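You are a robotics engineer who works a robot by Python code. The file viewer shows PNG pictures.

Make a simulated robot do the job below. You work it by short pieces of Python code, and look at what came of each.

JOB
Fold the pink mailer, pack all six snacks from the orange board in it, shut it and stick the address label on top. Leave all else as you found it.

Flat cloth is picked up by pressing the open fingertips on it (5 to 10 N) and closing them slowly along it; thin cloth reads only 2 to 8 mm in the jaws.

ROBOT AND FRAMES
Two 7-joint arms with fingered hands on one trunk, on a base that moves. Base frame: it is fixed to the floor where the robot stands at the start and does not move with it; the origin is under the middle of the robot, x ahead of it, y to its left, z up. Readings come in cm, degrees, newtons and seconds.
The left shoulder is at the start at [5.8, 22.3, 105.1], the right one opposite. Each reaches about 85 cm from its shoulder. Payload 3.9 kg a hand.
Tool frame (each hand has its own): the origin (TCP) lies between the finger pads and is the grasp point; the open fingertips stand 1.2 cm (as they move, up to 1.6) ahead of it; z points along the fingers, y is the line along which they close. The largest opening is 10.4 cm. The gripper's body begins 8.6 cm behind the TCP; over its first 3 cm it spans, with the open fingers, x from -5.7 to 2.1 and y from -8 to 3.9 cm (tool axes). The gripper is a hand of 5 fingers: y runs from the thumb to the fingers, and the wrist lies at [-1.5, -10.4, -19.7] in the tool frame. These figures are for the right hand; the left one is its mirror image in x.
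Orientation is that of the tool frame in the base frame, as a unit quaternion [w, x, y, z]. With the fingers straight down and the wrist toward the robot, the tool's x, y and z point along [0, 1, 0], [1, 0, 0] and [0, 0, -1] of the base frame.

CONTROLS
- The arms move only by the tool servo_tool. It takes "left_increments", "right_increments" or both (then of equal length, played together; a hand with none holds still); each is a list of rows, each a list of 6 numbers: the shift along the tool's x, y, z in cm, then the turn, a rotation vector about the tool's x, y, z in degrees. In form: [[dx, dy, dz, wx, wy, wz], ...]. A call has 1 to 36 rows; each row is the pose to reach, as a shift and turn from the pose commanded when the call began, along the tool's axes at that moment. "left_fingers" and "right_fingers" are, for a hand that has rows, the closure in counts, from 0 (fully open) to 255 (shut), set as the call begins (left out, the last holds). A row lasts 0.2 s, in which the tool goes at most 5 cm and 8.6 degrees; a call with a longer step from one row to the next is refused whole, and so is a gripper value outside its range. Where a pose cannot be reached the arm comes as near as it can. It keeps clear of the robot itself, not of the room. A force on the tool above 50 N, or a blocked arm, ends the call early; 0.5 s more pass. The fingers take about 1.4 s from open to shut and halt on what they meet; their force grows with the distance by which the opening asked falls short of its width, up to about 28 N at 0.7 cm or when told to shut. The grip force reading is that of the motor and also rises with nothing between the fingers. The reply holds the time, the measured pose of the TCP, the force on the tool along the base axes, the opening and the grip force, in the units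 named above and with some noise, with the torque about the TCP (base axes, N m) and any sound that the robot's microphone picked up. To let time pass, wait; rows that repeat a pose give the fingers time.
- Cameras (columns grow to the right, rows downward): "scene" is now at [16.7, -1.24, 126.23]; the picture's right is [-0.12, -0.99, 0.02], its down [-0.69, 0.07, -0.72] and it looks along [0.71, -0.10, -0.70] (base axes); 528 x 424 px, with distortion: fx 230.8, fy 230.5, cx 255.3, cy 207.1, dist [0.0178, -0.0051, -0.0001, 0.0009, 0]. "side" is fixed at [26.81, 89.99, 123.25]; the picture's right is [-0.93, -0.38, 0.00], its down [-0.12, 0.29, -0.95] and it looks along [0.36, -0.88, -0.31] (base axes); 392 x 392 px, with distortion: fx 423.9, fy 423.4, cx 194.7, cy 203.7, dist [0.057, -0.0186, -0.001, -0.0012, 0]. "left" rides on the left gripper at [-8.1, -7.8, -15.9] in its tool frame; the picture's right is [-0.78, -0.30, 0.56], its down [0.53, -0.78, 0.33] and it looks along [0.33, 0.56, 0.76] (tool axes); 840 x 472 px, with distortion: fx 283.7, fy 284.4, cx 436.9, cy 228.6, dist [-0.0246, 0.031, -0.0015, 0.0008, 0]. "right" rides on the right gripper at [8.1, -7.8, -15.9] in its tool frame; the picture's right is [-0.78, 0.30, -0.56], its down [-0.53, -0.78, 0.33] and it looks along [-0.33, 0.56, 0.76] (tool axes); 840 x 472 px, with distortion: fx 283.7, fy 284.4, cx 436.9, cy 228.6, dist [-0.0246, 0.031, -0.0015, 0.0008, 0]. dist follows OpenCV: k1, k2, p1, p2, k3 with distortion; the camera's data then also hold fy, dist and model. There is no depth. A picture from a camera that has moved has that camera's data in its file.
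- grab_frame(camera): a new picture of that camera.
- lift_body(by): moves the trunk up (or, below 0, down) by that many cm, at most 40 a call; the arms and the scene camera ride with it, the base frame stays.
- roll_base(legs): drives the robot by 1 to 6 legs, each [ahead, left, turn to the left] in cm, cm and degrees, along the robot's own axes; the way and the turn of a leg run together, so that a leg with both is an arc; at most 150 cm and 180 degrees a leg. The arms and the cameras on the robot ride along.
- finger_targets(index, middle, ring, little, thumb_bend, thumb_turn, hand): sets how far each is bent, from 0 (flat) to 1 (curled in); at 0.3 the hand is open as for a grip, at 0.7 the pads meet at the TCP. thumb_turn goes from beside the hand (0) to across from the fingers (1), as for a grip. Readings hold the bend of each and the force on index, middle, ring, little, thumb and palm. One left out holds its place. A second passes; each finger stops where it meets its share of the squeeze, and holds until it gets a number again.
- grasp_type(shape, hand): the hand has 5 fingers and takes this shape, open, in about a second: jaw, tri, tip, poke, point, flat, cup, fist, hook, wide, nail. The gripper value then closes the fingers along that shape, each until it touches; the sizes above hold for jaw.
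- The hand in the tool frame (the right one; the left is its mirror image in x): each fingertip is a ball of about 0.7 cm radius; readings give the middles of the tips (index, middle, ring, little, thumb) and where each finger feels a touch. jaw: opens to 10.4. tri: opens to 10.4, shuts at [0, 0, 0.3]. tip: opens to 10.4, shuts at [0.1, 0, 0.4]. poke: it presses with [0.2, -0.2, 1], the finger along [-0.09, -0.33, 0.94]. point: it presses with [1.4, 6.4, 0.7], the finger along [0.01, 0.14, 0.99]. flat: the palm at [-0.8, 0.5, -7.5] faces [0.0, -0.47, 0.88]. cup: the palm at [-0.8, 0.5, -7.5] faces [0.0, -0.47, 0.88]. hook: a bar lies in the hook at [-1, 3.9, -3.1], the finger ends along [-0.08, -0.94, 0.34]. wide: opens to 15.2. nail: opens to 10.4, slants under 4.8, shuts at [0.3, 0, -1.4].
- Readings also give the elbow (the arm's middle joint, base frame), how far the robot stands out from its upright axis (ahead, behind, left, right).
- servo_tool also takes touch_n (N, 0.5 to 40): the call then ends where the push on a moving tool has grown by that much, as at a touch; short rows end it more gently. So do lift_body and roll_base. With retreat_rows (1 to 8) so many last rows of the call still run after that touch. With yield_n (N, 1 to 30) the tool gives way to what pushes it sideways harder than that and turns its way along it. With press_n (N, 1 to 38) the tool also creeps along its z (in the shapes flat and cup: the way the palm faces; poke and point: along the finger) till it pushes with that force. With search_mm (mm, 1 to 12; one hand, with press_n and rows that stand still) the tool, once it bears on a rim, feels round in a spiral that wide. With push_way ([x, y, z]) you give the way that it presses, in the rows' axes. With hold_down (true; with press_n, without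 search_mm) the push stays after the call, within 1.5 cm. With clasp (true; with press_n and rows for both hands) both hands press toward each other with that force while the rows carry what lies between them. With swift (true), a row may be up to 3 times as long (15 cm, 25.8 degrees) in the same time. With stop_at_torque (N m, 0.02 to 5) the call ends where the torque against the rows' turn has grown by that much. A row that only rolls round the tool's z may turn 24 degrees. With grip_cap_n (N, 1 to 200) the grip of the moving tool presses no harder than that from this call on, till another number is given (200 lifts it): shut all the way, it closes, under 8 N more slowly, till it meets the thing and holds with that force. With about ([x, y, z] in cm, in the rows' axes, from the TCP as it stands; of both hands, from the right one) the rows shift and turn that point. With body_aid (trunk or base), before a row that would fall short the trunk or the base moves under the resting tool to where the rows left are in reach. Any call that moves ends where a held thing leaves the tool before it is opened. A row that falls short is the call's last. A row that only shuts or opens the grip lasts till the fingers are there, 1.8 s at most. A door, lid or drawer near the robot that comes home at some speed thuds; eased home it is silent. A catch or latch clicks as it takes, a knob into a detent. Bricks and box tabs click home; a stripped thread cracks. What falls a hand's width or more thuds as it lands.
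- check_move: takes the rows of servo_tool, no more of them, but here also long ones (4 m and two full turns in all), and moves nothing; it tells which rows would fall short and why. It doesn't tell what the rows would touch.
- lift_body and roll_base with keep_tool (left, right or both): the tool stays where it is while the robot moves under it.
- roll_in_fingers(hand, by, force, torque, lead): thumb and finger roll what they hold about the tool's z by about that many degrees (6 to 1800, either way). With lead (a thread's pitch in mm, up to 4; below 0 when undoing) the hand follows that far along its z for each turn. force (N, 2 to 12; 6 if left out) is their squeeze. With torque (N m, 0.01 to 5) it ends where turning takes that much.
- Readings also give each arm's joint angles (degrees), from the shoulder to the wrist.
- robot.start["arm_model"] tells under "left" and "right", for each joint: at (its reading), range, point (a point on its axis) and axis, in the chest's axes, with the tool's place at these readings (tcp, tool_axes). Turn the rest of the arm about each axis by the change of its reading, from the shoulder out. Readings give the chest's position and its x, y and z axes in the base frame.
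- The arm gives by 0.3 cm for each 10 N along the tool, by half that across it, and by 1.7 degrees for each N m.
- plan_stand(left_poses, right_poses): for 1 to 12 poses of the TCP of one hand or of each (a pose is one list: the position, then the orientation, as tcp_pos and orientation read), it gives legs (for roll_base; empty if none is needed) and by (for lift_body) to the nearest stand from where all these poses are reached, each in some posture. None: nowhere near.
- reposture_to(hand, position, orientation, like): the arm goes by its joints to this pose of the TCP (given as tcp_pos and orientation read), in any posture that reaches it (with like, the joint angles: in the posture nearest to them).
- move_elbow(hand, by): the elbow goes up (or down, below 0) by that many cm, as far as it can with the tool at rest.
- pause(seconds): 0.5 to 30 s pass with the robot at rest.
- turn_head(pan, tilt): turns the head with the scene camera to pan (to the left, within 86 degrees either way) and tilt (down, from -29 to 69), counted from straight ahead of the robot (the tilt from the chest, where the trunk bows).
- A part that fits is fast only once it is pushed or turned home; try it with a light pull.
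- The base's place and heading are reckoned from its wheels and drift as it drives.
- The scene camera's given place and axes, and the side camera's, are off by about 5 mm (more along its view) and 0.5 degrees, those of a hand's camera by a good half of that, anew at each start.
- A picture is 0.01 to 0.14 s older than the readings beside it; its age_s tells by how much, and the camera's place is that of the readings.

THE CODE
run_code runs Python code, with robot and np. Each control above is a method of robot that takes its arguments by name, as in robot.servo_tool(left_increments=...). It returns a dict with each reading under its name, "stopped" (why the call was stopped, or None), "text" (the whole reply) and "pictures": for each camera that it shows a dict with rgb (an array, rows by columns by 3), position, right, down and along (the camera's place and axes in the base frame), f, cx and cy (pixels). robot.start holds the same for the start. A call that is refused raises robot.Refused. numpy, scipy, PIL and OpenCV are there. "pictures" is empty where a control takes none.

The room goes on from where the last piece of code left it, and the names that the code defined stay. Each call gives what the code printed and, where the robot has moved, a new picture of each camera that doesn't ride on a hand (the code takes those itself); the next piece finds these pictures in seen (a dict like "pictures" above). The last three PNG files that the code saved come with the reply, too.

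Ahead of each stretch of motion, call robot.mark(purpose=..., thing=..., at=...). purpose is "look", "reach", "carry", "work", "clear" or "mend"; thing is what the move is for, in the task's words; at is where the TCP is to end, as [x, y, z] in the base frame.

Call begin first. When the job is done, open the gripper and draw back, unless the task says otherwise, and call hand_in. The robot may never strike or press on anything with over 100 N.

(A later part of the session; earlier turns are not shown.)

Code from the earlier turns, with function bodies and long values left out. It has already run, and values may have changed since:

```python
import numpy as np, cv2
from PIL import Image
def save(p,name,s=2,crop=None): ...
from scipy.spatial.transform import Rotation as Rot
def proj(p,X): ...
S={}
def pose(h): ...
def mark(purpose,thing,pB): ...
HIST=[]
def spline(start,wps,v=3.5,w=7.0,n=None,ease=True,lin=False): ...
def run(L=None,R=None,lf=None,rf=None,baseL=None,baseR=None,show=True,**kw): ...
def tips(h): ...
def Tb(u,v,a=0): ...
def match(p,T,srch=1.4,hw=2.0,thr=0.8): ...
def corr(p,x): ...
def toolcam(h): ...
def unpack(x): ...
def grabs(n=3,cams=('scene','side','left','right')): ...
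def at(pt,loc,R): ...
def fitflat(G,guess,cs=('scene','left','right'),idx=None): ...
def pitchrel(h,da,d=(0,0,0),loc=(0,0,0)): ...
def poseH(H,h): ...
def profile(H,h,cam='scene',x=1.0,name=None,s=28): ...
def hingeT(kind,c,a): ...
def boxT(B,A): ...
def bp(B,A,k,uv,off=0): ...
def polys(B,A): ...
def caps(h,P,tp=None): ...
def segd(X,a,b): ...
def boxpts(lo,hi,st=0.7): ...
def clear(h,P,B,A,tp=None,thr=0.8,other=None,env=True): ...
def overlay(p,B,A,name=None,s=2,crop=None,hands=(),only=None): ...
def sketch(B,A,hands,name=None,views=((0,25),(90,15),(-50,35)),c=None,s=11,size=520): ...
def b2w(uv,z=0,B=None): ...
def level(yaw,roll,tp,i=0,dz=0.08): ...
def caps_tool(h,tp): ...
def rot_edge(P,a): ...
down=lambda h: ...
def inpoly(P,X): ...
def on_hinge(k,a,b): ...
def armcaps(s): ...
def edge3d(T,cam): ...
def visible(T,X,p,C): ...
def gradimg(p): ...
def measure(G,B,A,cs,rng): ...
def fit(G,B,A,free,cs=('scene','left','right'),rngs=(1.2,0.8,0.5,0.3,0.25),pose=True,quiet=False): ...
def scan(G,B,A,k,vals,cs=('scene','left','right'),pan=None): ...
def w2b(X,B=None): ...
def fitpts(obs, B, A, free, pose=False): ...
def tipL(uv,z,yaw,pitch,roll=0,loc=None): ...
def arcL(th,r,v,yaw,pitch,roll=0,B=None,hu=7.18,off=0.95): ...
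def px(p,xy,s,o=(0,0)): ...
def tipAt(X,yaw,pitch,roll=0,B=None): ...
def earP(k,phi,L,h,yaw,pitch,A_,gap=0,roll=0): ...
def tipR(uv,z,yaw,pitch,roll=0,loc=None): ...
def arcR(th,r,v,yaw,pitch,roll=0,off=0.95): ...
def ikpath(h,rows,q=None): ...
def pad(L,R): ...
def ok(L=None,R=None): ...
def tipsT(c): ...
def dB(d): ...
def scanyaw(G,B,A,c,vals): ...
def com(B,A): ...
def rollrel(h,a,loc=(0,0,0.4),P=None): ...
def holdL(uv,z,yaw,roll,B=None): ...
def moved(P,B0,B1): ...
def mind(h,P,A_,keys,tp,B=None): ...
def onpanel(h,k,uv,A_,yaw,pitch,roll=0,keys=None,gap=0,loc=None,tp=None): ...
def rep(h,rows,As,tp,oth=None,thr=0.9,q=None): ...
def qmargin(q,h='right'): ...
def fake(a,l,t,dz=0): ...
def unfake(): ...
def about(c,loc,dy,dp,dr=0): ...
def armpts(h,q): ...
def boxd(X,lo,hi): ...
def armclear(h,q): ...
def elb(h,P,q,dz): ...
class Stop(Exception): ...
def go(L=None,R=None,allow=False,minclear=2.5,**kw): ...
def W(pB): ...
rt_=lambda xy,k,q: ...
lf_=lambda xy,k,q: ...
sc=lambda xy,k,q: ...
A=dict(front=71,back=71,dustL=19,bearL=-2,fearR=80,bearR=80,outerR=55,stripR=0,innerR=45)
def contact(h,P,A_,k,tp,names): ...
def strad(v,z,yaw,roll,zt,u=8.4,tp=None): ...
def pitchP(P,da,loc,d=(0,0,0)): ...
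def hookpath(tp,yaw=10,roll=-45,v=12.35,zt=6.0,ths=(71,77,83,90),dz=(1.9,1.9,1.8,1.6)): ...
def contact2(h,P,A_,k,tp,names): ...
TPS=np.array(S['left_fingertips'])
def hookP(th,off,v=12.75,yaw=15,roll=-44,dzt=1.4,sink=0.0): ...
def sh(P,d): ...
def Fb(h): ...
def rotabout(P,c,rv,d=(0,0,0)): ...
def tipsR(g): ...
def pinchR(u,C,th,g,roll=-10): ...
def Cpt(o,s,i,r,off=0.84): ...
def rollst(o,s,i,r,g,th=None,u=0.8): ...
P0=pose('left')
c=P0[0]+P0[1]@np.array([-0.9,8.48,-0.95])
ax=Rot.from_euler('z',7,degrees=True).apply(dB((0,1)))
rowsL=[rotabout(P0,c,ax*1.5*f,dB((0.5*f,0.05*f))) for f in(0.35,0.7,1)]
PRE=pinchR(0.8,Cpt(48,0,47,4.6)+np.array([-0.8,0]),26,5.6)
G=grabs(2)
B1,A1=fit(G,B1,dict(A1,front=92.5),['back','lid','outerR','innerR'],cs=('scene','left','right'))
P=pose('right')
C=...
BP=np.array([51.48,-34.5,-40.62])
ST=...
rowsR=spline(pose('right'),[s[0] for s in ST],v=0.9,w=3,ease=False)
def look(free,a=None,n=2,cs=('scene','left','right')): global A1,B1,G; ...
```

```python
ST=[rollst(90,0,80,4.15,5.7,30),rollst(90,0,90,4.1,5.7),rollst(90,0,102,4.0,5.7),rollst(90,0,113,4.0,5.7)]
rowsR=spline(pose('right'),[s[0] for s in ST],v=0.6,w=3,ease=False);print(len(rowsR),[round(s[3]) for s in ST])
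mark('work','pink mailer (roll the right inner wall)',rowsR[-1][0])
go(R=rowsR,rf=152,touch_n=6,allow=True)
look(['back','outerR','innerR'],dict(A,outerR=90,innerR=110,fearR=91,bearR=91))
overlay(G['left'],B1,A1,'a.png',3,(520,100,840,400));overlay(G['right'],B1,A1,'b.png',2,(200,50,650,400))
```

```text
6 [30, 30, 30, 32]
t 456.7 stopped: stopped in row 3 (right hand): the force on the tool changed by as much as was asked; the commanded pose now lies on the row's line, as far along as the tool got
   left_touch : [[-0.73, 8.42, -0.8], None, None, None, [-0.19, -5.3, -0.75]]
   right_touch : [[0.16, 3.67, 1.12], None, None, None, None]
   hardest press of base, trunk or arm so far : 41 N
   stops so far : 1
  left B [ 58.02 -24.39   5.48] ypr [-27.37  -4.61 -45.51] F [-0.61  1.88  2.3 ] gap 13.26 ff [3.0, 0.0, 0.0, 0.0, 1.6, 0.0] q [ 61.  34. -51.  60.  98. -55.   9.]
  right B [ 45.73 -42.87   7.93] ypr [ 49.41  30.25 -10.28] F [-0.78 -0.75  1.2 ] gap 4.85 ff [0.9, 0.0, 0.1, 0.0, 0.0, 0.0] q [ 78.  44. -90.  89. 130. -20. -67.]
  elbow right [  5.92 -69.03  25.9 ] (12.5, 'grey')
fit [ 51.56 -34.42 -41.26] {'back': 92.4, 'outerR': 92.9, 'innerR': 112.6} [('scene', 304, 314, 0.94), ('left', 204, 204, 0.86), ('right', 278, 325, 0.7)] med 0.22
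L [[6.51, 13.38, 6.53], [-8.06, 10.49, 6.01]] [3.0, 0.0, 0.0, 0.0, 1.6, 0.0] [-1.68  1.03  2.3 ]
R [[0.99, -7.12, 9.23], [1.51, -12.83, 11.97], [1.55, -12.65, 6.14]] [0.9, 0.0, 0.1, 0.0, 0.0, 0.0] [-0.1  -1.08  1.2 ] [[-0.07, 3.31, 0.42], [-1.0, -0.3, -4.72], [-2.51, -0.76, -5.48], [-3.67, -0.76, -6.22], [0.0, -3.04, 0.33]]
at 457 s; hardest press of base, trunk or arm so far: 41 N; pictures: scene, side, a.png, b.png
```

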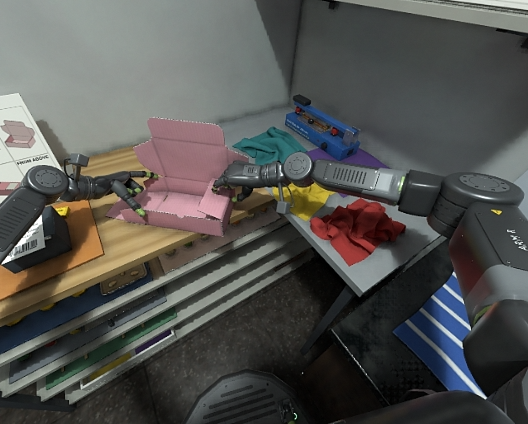

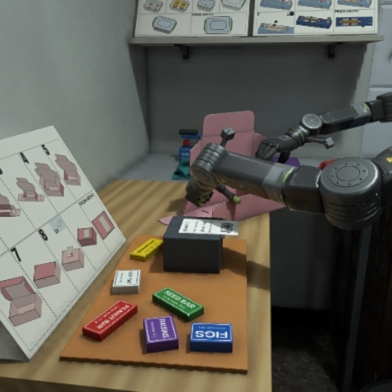

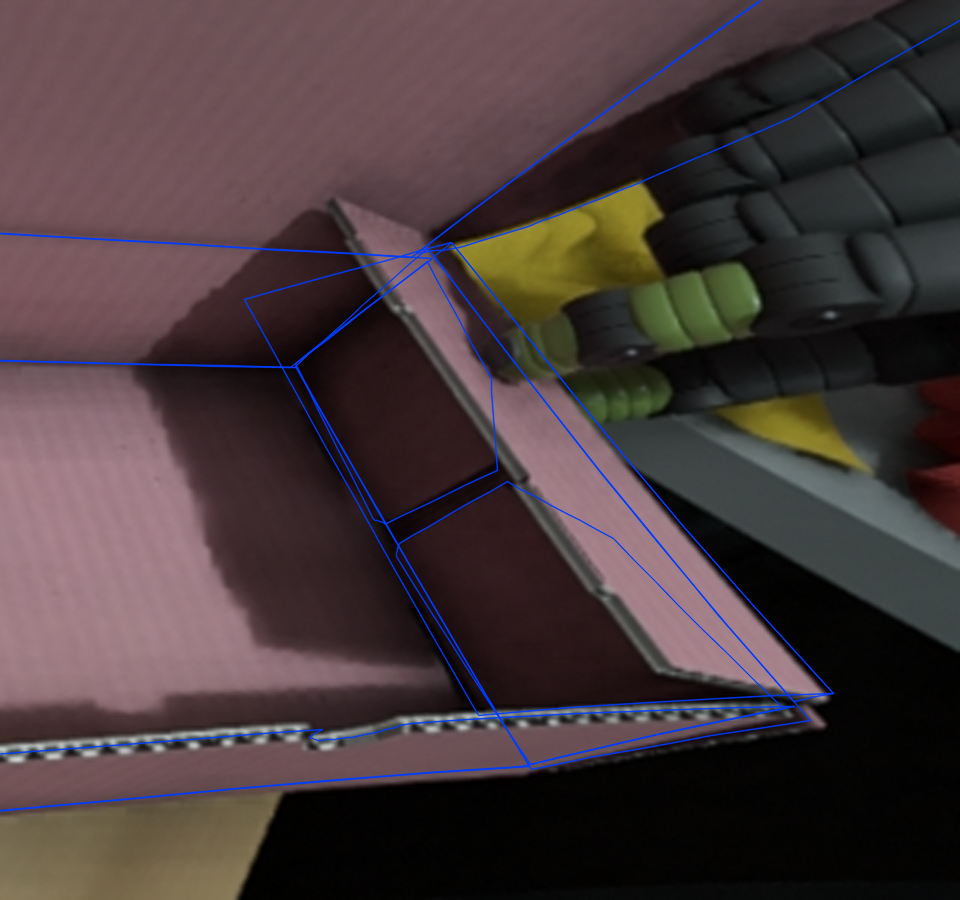

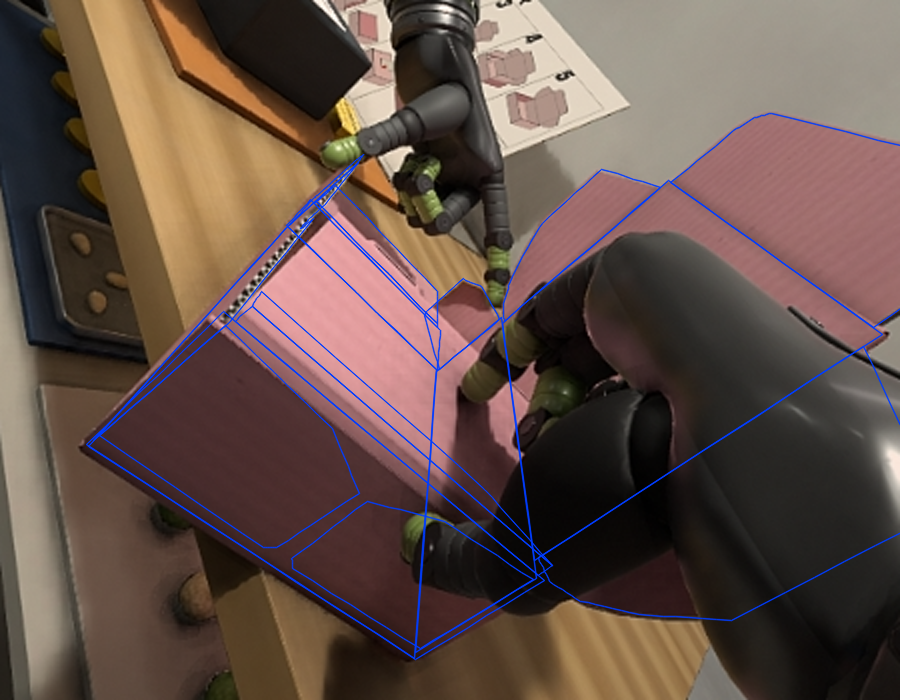

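```python
Pa=poseH(HIST[-2],'left');Pb=pose('left')
rv=Rot.from_matrix(Pa[1]@Pb[1].T).as_rotvec();f=1.5
PLn=(Pb[0]+f*(Pa[0]-Pb[0]),Rot.from_rotvec(f*rv).as_matrix()@Pb[1])
print(w2b(PLn[0]+PLn[1]@TPS[0])-w2b(Pb[0]+Pb[1]@TPS[0]),w2b(PLn[0]+PLn[1]@TPS[4])-w2b(Pb[0]+Pb[1]@TPS[4]))
B1,A1=fit(G,BP,dict(A,outerR=91,innerR=77,fearR=91,bearR=91),['back','outerR','innerR']);BP=B1
ST=[rollst(90,0,90,4.1,5.9),rollst(90,0,102,4.05,5.9),rollst(90,0,113,4.1,5.9)]
rowsR=spline(pose('right'),[s[0] for s in ST],v=0.5,w=3,ease=False);print(len(rowsR),[round(s[3]) for s in ST])
mark('work','pink mailer (roll the right inner wall)',rowsR[-1][0])
go(L=spline(Pb,[PLn],n=2),R=rowsR,rf=150,touch_n=14,allow=True)
look(['back','outerR','innerR'],dict(A,outerR=90,innerR=110,fearR=91,bearR=91))
overlay(G['left'],B1,A1,'a.png',3,(520,100,840,400));overlay(G['right'],B1,A1,'b.png',2,(200,50,650,400))
```

```text
[-0.18 -0.21 -0.25] [-0.18 -0.22 -0.09]
fit [ 51.63 -34.35 -41.23] {'back': 92.3, 'outerR': 91.5, 'innerR': 76.2} [('scene', 313, 313, 0.98), ('left', 267, 272, 0.89), ('right', 265, 279, 0.81)] med 0.18
6 [33, 32, 33]
t 459.0 stopped: None
   left_touch : [[-0.87, 8.52, -0.9], None, None, None, [-0.05, -5.12, -0.96]]
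   right_touch : [[0.08, 2.53, 0.77], None, None, None, None]
   hardest press of base, trunk or arm so far : 41 N
   stops so far : 1
  left B [ 57.76 -24.49   5.35] ypr [-26.72  -5.31 -45.63] F [0.54 0.6  4.8 ] gap 13.22 ff [4.1, 0.0, 0.1, 0.1, 1.0, 0.0] q [ 61.  34. -51.  61.  98. -55.  10.]
  right B [ 45.87 -42.53   5.33] ypr [48.74 33.05 -9.83] F [ 0.41 -0.91  3.6 ] gap 4.47 ff [3.0, 0.1, 0.1, 0.0, 0.1, 0.0] q [ 70.  42. -83.  86. 132. -20. -74.]
  elbow left [31.34  9.48 18.26] (4.6, 'disp')
  elbow right [  5.25 -68.41  22.48] (9.0, 'grey')
fit [ 51.53 -34.4  -41.34] {'back': 92.8, 'outerR': 95.1, 'innerR': 105.9} [('scene', 311, 312, 0.95), ('left', 201, 201, 0.97), ('right', 284, 290, 0.82)] med 0.23
L [[6.48, 13.3, 6.52], [-7.96, 10.22, 5.83]] [4.1, 0.0, 0.1, 0.1, 1.0, 0.0] [0.01 0.81 4.8 ]
R [[0.89, -7.31, 6.51], [1.46, -12.67, 9.24], [1.45, -12.27, 3.63]] [3.0, 0.1, 0.1, 0.0, 0.1, 0.0] [ 0.91 -0.41  3.6 ] [[0.02, 2.78, 0.37], [-1.0, -0.3, -4.72], [-2.51, -0.76, -5.48], [-3.67, -0.76, -6.22], [-0.03, -2.98, 0.13]]
at 459 s; hardest press of base, trunk or arm so far: 41 N; pictures: scene, side, a.png, b.png
```

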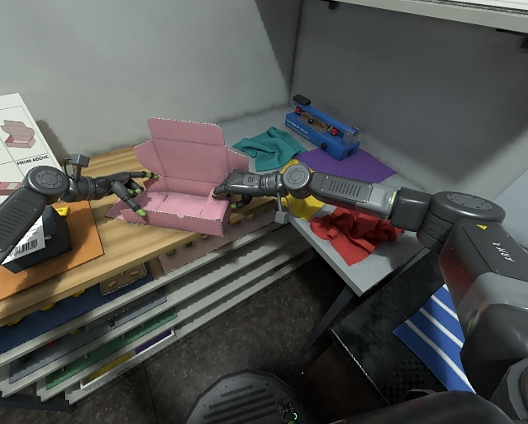

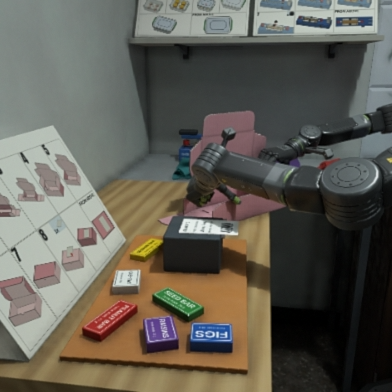

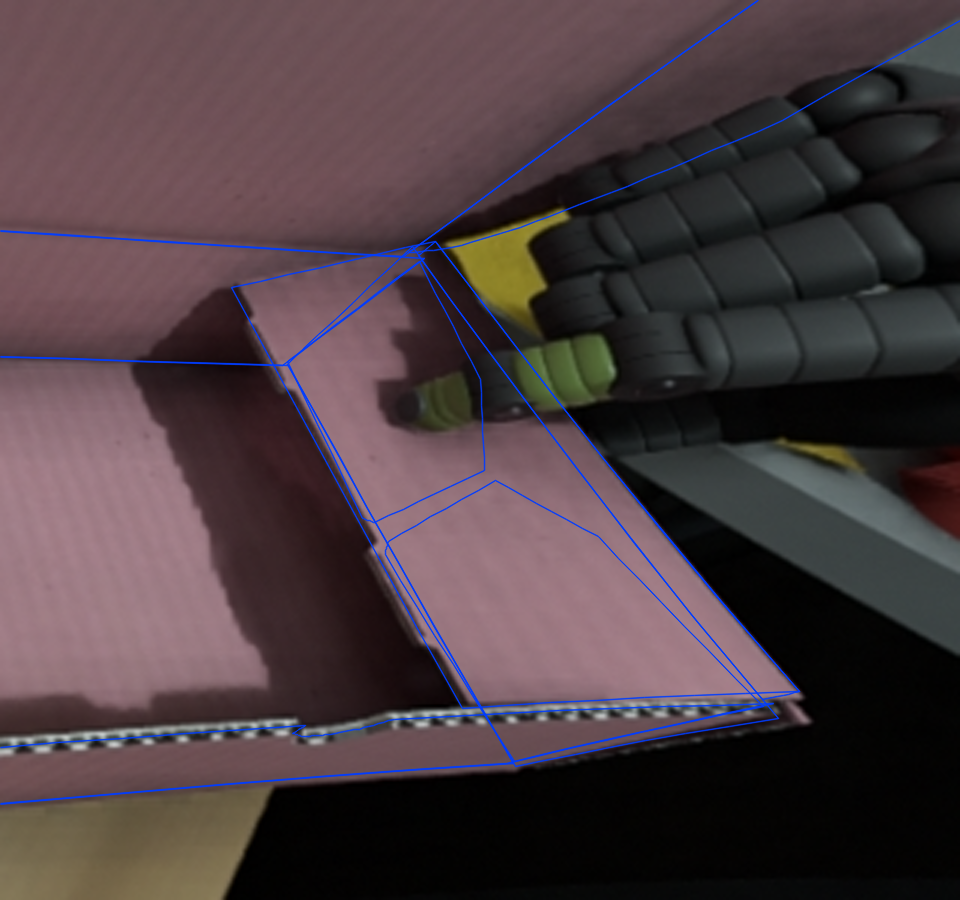

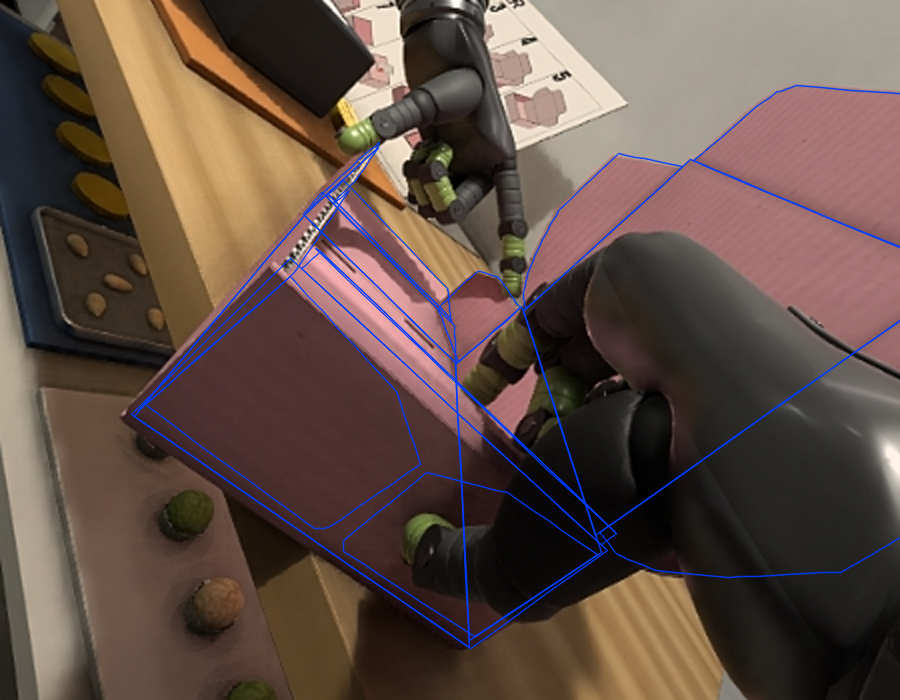

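```python
BP=B1
mark('work','pink mailer (roll the right inner wall)',rollst(90,18,140,3.4,3.3)[0][0])
for st,c in((rollst(91,0,129,3.75,4.6),180),(rollst(91,16,140,3.45,3.35),210)):
    print('pitch',st[3])
    go(R=spline(pose('right'),[st[0]],v=0.5,w=3.5,ease=False),rf=c,allow=True,show=False)
    print(S['stopped'],w2b(tips('right'))[[0,4]].round(2).tolist(),S['right_finger forces'],Fb('right'),S['left_finger forces'],S['right_finger_gap'],[(k,v) for k,v in S.items() if 'sound' in k or 'heard' in k])
    if S['stopped'] or max(S['right_finger forces'])>14: break
look(['back','outerR','stripR','innerR'],dict(A,outerR=91,stripR=16,innerR=138,fearR=91,bearR=91))
overlay(G['left'],B1,A1,'a.png',3,(520,100,840,400));overlay(G['right'],B1,A1,'b.png',2,(200,50,650,400))
```

```text
pitch 17.840946274414275
  elbow right [  9.34 -67.37  32.63] (12.7, 'shelf')
None [[0.64, -7.57, 5.6], [0.97, -11.98, 4.27]] [2.9, 0.0, 0.1, 0.1, 3.2, 0.1] [-0.3   0.75  0.8 ] [3.8, 0.0, 0.0, 0.1, 1.3, 0.1] 3.3 []
pitch 11.973052263402767
  elbow right [ 11.03 -66.01  35.37] (12.5, 'shelf')
None [[0.68, -8.65, 4.68], [0.84, -12.04, 4.06]] [3.6, 0.0, 0.0, 0.0, 4.2, 0.0] [-0.19 -0.9   2.  ] [4.0, 0.0, 0.1, 0.0, 1.2, 0.1] 2.64 []
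fit [ 51.49 -34.34 -41.77] {'back': 92.3, 'outerR': 86.6, 'stripR': 45.0, 'innerR': 113.6} [('scene', 291, 291, 0.97), ('left', 187, 194, 0.91), ('right', 237, 247, 0.84)] med 0.22
L [[6.52, 13.38, 6.49], [-7.98, 10.17, 5.78]] [4.0, 0.0, 0.1, 0.0, 1.2, 0.1] [ 0.01 -0.22  4.  ]
R [[0.82, -8.66, 4.68], [0.92, -11.89, 9.69], [1.01, -12.05, 4.06]] [3.6, 0.0, 0.0, 0.0, 4.2, 0.0] [-0.19 -0.9   2.  ] [[0.1, 1.93, 0.3], [-0.84, -0.24, -5.18], [-2.48, -0.58, -5.83], [-3.58, -0.65, -6.5], [0.06, -1.52, 0.24]]
at 462 s; hardest press of base, trunk or arm so far: 41 N; pictures: scene, side, a.png, b.png
```

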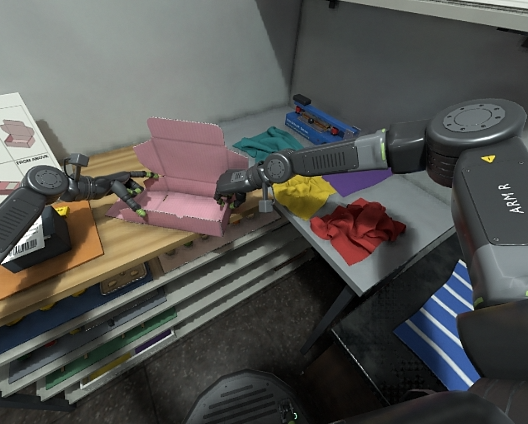

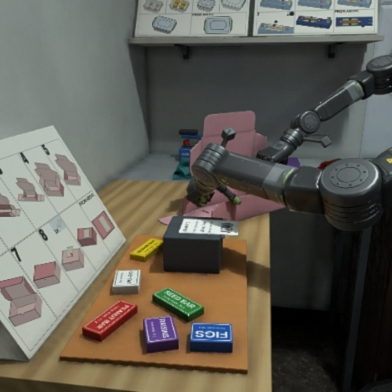

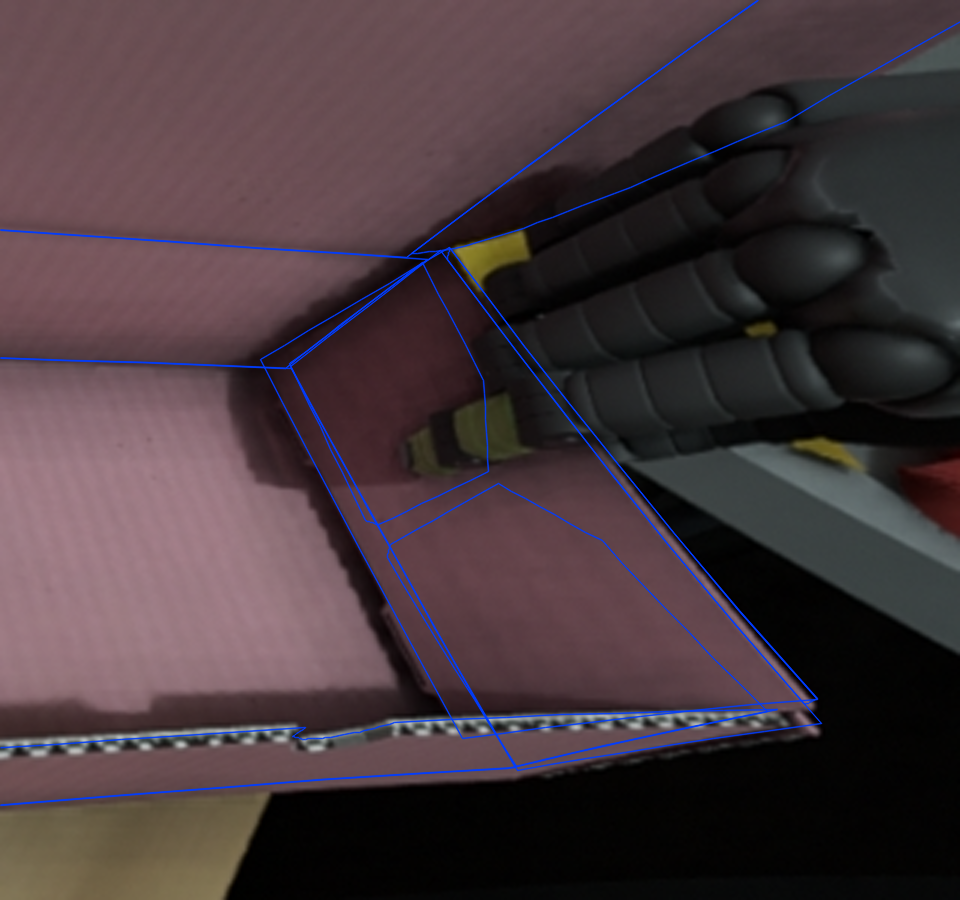

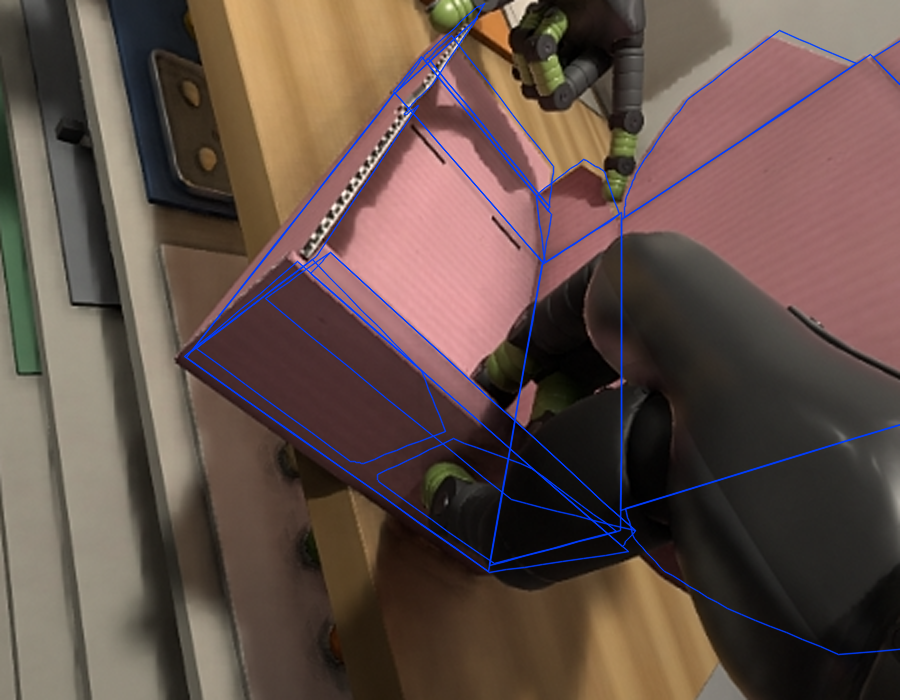

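```python
BP=np.array([51.5,-34.38,-41.5])
PF=pinchR(0.8,(-9.8,3.9),3,2.35)
mark('work','pink mailer (right inner wall against the ears)',PF[0])
r=go(R=spline(pose('right'),[PF],n=3,ease=False)+[PF],rf=255,grip_cap_n=9,allow=True)
look(['back','outerR'],dict(A,outerR=90,stripR=55,innerR=125,fearR=90,bearR=90))
overlay(G['left'],B1,A1,'a.png',3,(520,100,840,400));save(G['left'],'c.png',5,(590,170,810,370));overlay(G['right'],B1,A1,'b.png',2,(200,50,650,400))
```

```text
t 463.6 stopped: None
   left_touch : [[-0.82, 8.57, -0.9], None, None, None, [-0.14, -5.09, -0.81]]
   right_touch : [[0.15, 1.03, 0.41], None, None, None, [0.08, -0.48, 0.19]]
   hardest press of base, trunk or arm so far : 41 N
   stops so far : 1
  left B [ 57.77 -24.45   5.3 ] ypr [-26.77  -5.22 -45.54] F [-0.18  1.06  3.6 ] gap 13.23 ff [3.5, 0.0, 0.0, 0.1, 1.1, 0.0] q [ 61.  34. -51.  61.  98. -55.  10.]
  right B [ 45.02 -43.     4.17] ypr [ 48.17   3.38 -10.15] F [1.85 1.43 1.7 ] gap 1.75 ff [6.3, 0.0, 0.2, 0.1, 4.5, 0.0] q [ 110.   26. -133.   88.  119.  -16.  -27.]
  elbow right [ 12.91 -62.59  39.32] (14.4, 'shelf')
fit [ 51.58 -34.35 -41.81] {'back': 92.5, 'outerR': 87.9} [('scene', 284, 284, 0.98), ('left', 263, 270, 0.75), ('right', 232, 245, 0.85)] med 0.22
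L [[6.4, 13.2, 6.45], [-8.06, 10.12, 5.77]] [3.5, 0.0, 0.0, 0.1, 1.1, 0.0] [-0.84  0.68  3.6 ]
R [[0.9, -9.4, 3.98], [0.62, -11.45, 10.1], [0.8, -11.84, 3.95]] [6.3, 0.0, 0.2, 0.1, 4.5, 0.0] [0.44 2.3  1.7 ] [[0.01, 1.4, 0.27], [-0.79, -0.29, -5.91], [-2.59, -0.5, -6.45], [-3.51, -0.6, -7.05], [0.11, -1.03, 0.14]]
at 464 s; hardest press of base, trunk or arm so far: 41 N; pictures: scene, side, a.png, c.png, b.png
```

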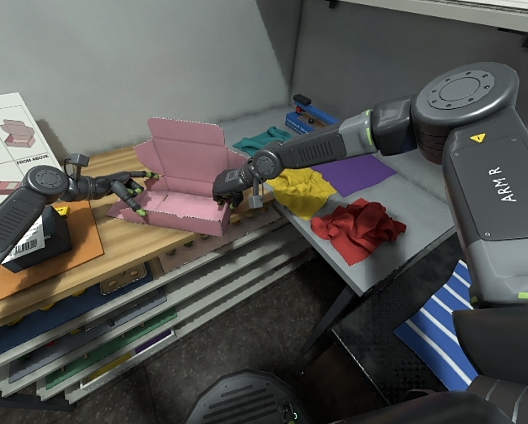

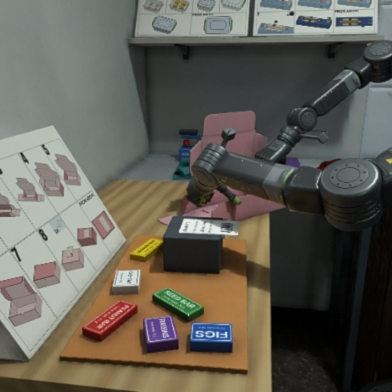

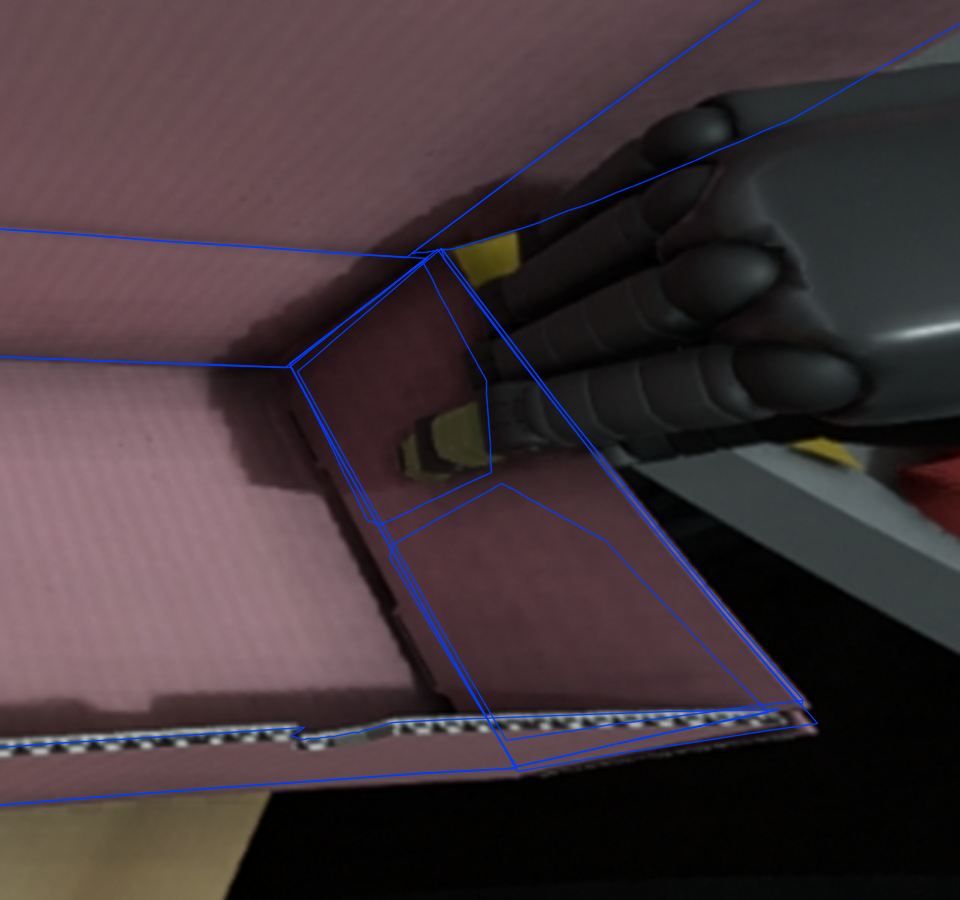

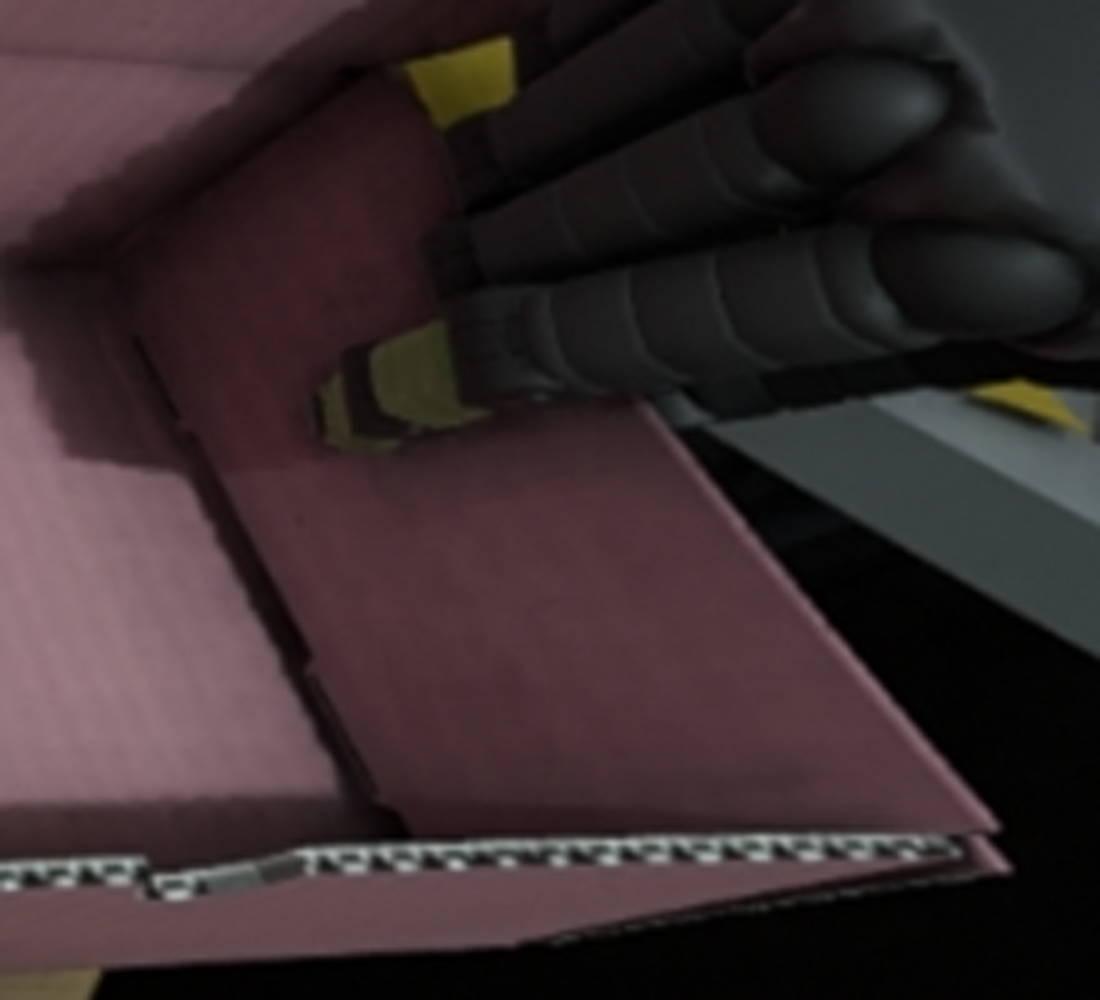

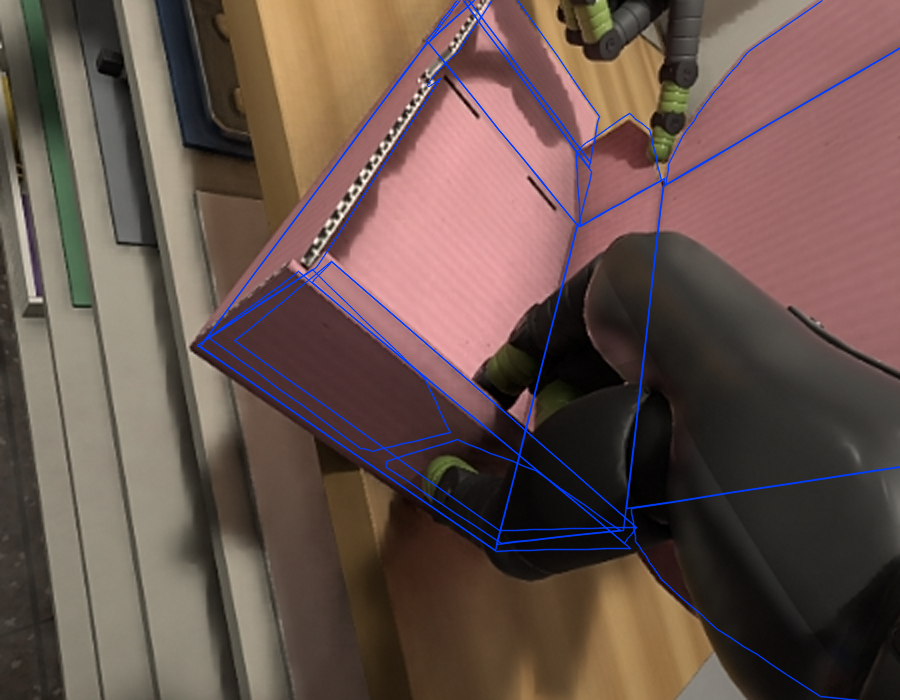

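```python
mark('work','pink mailer (right inner wall against the ears)',pose('right')[0])
r=run(R=[pose('right')]*3,rf=255,grip_cap_n=20)
look(['back','outerR'],dict(A,outerR=90,stripR=55,innerR=125,fearR=90,bearR=90))
save(G['left'],'c.png',5,(590,170,810,370));print(r['text'][-700:])
```

```text
t 464.7 stopped: None
   left_mean force : [-0.42, 0.49, 4.15]
   left_touch : [[-0.82, 8.89, -0.98], None, None, None, [-0.13, -5.16, -0.91]]
   right_mean force : [0.46, 0.33, 2.94]
   right_touch : [[0.01, 0.81, 0.35], None, None, None, [-0.01, -0.3, 0.23]]
   hardest press of base, trunk or arm so far : 41 N
   stops so far : 1
  left B [ 57.56 -24.31   5.38] ypr [-26.77  -5.22 -45.54] F [-0.16  0.65  3.3 ] gap 13.15 ff [5.6, 0.0, 0.0, 0.0, 0.8, 0.0] q [ 61.  34. -51.  61.  98. -55.  10.]
  right B [ 44.73 -43.05   4.1 ] ypr [ 48.3    3.23 -10.07] F [-1.73  1.    1.5 ] gap 1.35 ff [16.9, 0.0, 0.1, 0.0, 18.0, 0.1] q [ 110.   26. -133.   88.  119.  -16.  -27.]
fit [ 51.45 -34.3  -42.02] {'back': 92.5, 'outerR': 88.5} [('scene', 284, 284, 0.98), ('left', 255, 262, 0.71), ('right', 224, 254, 0.83)] med 0.22
L [[6.24, 13.24, 6.53], [-8.21, 10.1, 5.85]] [5.6, 0.0, 0.0, 0.0, 0.8, 0.0] [-0.55  0.38  3.3 ]
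R [[0.76, -9.77, 3.86], [0.62, -11.62, 10.03], [0.89, -11.76, 3.93]] [16.9, 0.0, 0.1, 0.0, 18.0, 0.1] [-1.95 -0.4   1.5 ] [[0.14, 1.21, 0.29], [-0.79, -0.29, -5.91], [-2.59, -0.5, -6.45], [-3.7, -0.46, -6.95], [0.01, -0.77, 0.13]]
ips: [[0.14, 1.21, 0.29], [-0.79, -0.29, -5.91], [-2.59, -0.5, -6.45], [-3.7, -0.46, -6.95], [0.01, -0.77, 0.13]]
right_touch: [[0.01, 0.81, 0.35], -, -, -, [-0.01, -0.3, 0.23]]
right_joint angles: [109.6, 25.8, -132.8, 88.1, 118.7, -15.7, -26.9]
right_elbow: [26.17, -58.63, 123.41]
right joints allow a turn about the tool's z of: [0.0, -130.0]
trunk travel left (down, up): [-27.8, 11.3]
robot x, y, heading: [-1.95, -20.72, -5.3]
stands out: [71.7, 38.0, 47.0, 43.2]
chest position: [-3.54, -20.45, 116.16]
chest axes: [[0.9946, -0.0912, -0.0495], [0.0913, 0.9958, -0.0005], [0.0493, -0.0041, 0.9988]]
head pan, tilt: [-14.0, 43.9]
hardest press of base, trunk or arm so far: 41 N
stops so far: 1
at 465 s; hardest press of base, trunk or arm so far: 41 N; pictures: scene, side, c.png
```

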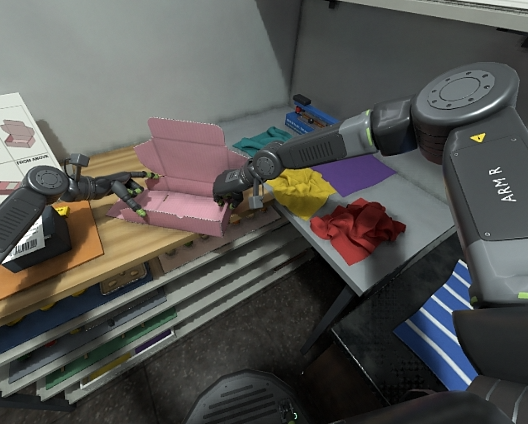

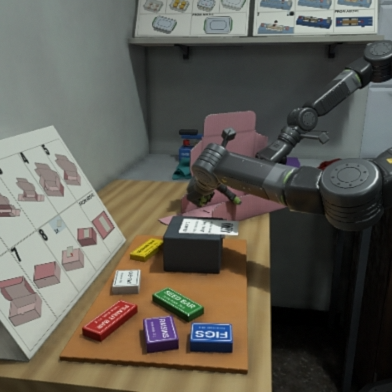

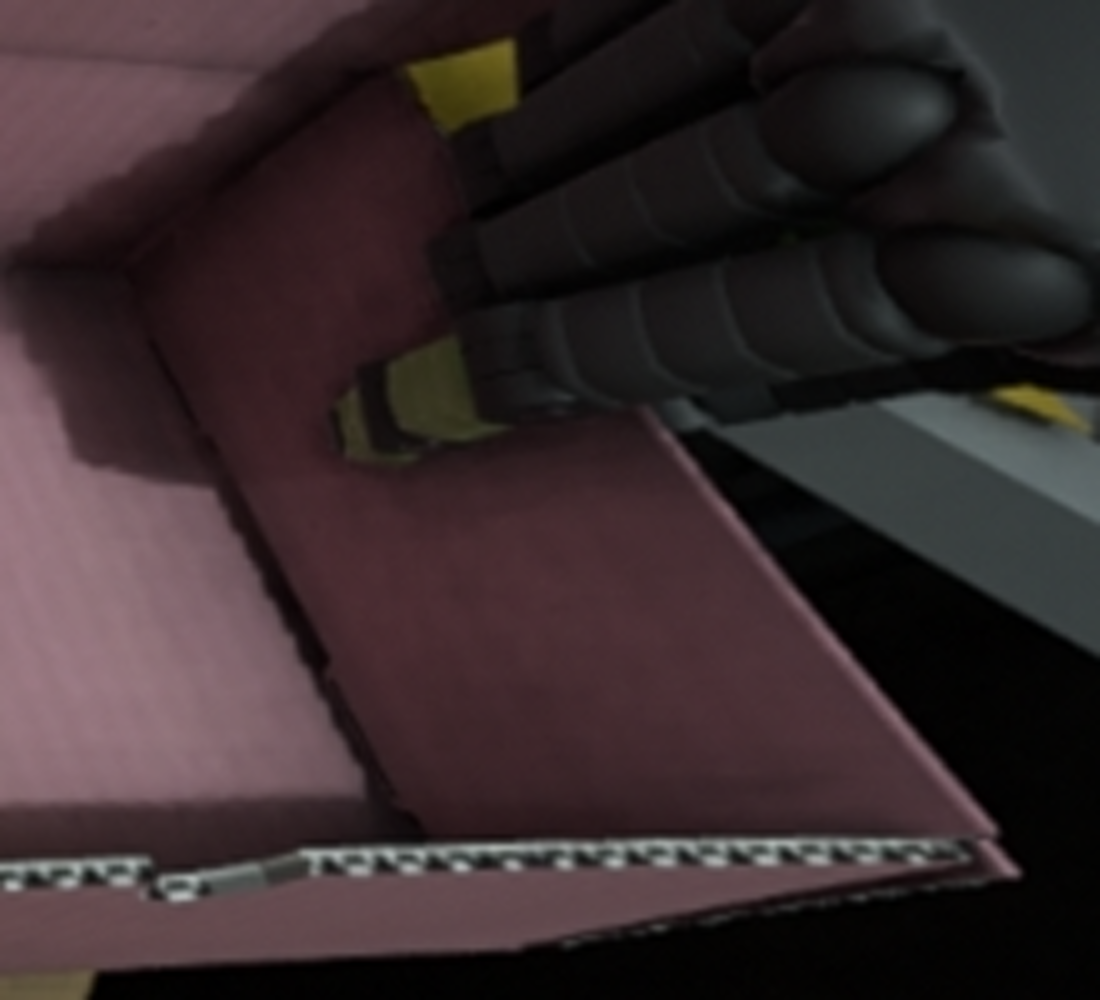

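```python
G=grabs(6,('left','scene','right'))
def zoom(p,crop,s,pts=(),name='a.png',gam=0.55):
    im=p['rgb'][crop[1]:crop[3],crop[0]:crop[2]].astype(float);im=np.clip(im/np.percentile(im,99),0,1)**gam*255
    im=cv2.resize(im.astype(np.uint8),None,fx=s,fy=s,interpolation=cv2.INTER_CUBIC)
    for X,col in pts:
        uv=(proj(p,X)-crop[:2]+.5)*s-.5
        for x in uv: cv2.circle(im,(int(round(x[0])),int(round(x[1]))),2,col,-1)
    Image.fromarray(im).save(name);return im
Bl,Al=fit(G,B1,dict(A1,stripR=45,innerR=125),['back','front'],cs=('left',))
def slots(B,sg=-1): return np.array([b2w((su*u,sg*v),0.22,B) for su in(-1,1) for u in(2.28,5.25) for v in(10.45,10.92)])
print(proj(G['left'],slots(Bl)))
zoom(G['left'],(600,205,700,350),8,[(slots(Bl),(0,255,0))],'a.png');zoom(G['left'],(720,300,810,360),10,name='b.png');zoom(G['right'],(320,150,410,230),10,name='c.png');
```

```text
fit [ 51.49 -34.22 -42.37] {'back': 92.3, 'front': 95.2} [('left', 188, 194, 0.84)] med 0.34
[[655.58 301.29]
 [659.7  301.22]
 [673.27 333.54]
 [677.68 333.39]
 [632.98 259.13]
 [636.76 259.18]
 [620.41 235.39]
 [624.01 235.5 ]]
at 465 s; hardest press of base, trunk or arm so far: 41 N; pictures: a.png, b.png, c.png
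```

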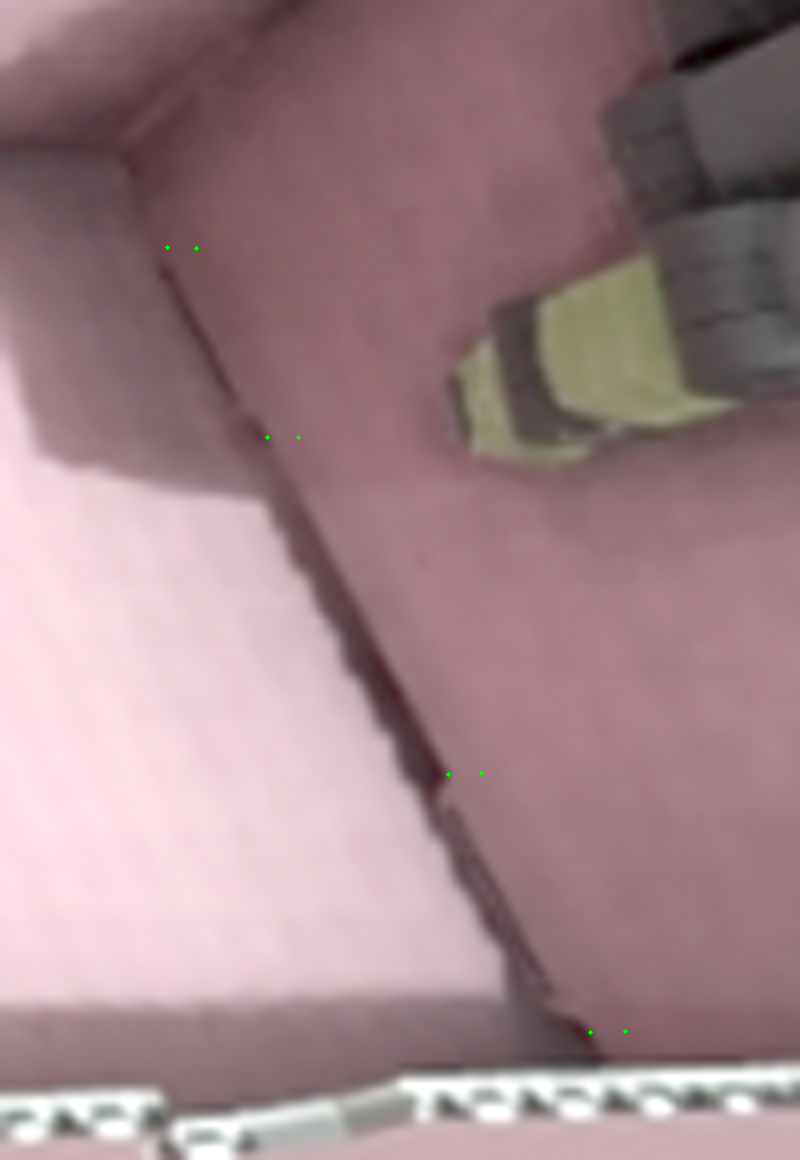

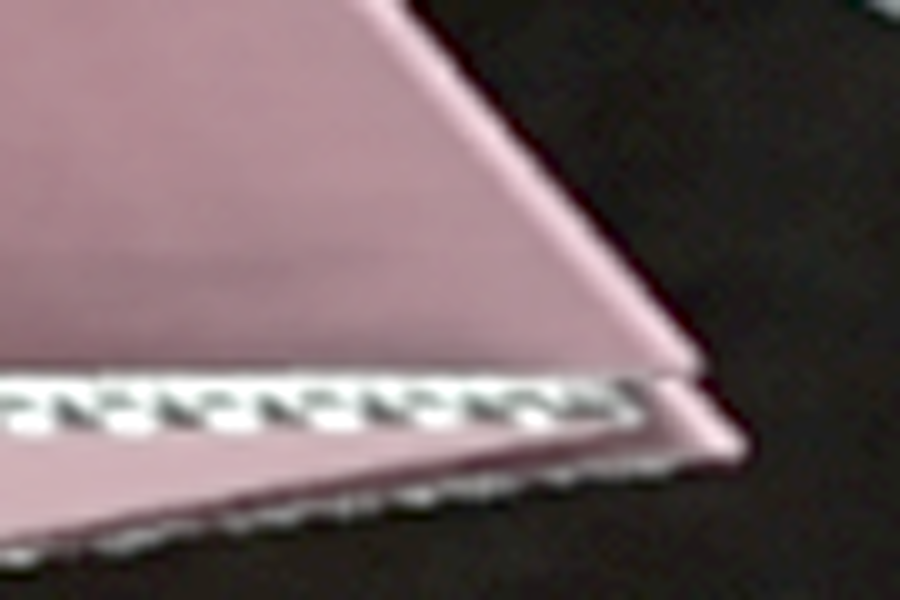

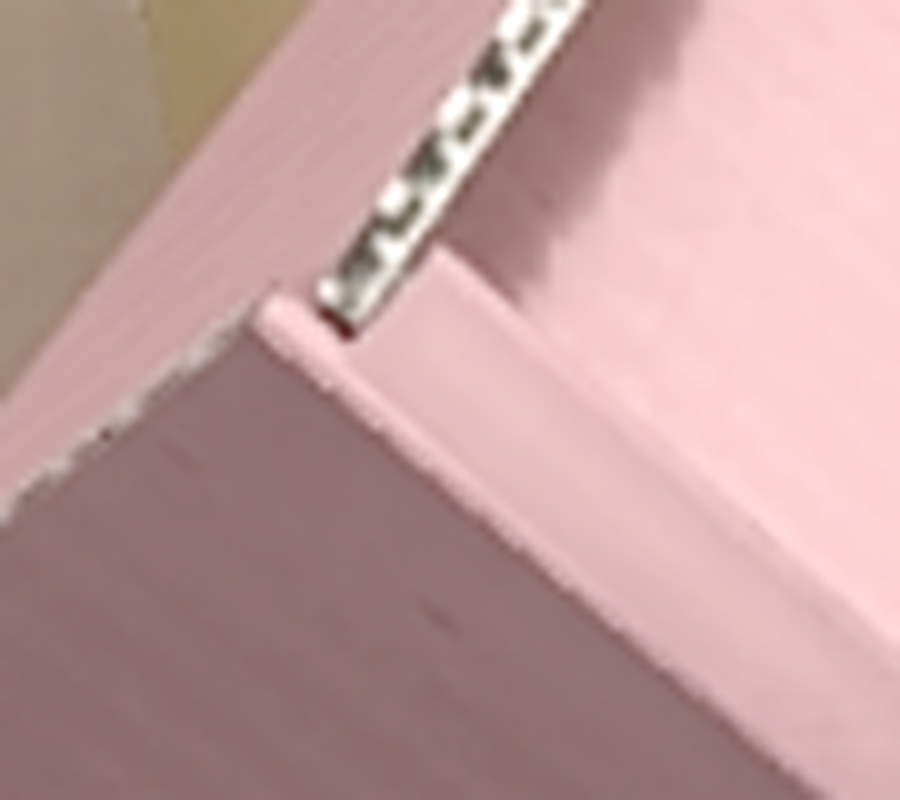

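```python
BP=np.array([51.47,-34.28,-42.1])
P0=pose('right');rows=[sh(P0,(0,0,-d)) for d in(0.15,0.35,0.55,0.75,0.95,1.1,1.1,1.1)]
mark('work','pink mailer (press the right inner wall down)',rows[-1][0])
r=run(R=rows,rf=255,grip_cap_n=12)
look(['back','outerR'],dict(A,outerR=90,stripR=70,innerR=110,fearR=90,bearR=90),n=4)
zoom(G['left'],(600,205,700,350),8,[(slots(B1),(0,255,0))],'a.png');zoom(G['right'],(300,130,520,330),4,name='c.png');
```

```text
t 466.8 stopped: stopped in row 8 (left hand): the held thing left the tool; the commanded pose is now the measured one
   left_mean force : [-0.08, 0.19, 3.46]
   left_touch : [[-0.78, 8.87, -0.86], None, None, None, [-0.11, -5.13, -0.95]]
   right_mean force : [-2.0, -1.59, 13.79]
   right_touch : [[0.04, 0.75, 0.29], None, None, None, [0.3, -0.56, 0.29]]
   hardest press of base, trunk or arm so far : 41 N
   stops so far : 1
  left B [ 57.63 -24.41   5.44] ypr [-27.28  -4.63 -45.69] F [ 0.27 -1.08  2.1 ] gap 13.02 ff [3.8, 0.0, 0.1, 0.0, 0.5, 0.0] q [ 61.  34. -51.  62.  98. -55.  10.]
  right B [ 45.01 -43.11   3.83] ypr [ 48.38   3.42 -10.38] F [-1.26 -0.13  4.6 ] gap 1.36 ff [8.7, 0.0, 0.1, 0.0, 10.2, 0.0] q [ 106.   28. -128.   88.  110.  -19.  -22.]
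fit [ 51.56 -34.28 -42.06] {'back': 92.3, 'outerR': 88.4} [('scene', 278, 279, 0.97), ('left', 229, 239, 0.83), ('right', 240, 255, 0.79)] med 0.23
L [[6.05, 13.14, 6.56], [-8.11, 10.12, 5.72]] [3.8, 0.0, 0.1, 0.0, 0.5, 0.0] [ 0.93 -0.62  2.1 ]
R [[0.94, -9.81, 3.62], [0.76, -11.59, 9.76], [0.8, -11.9, 3.58]] [8.7, 0.0, 0.1, 0.0, 10.2, 0.0] [-0.84 -0.94  4.6 ] [[0.13, 1.12, 0.26], [-0.79, -0.29, -5.91], [-2.59, -0.5, -6.45], [-3.7, -0.46, -6.95], [0.29, -0.96, 0.14]]
at 467 s; hardest press of base, trunk or arm so far: 41 N; pictures: scene, side, a.png, c.png
```

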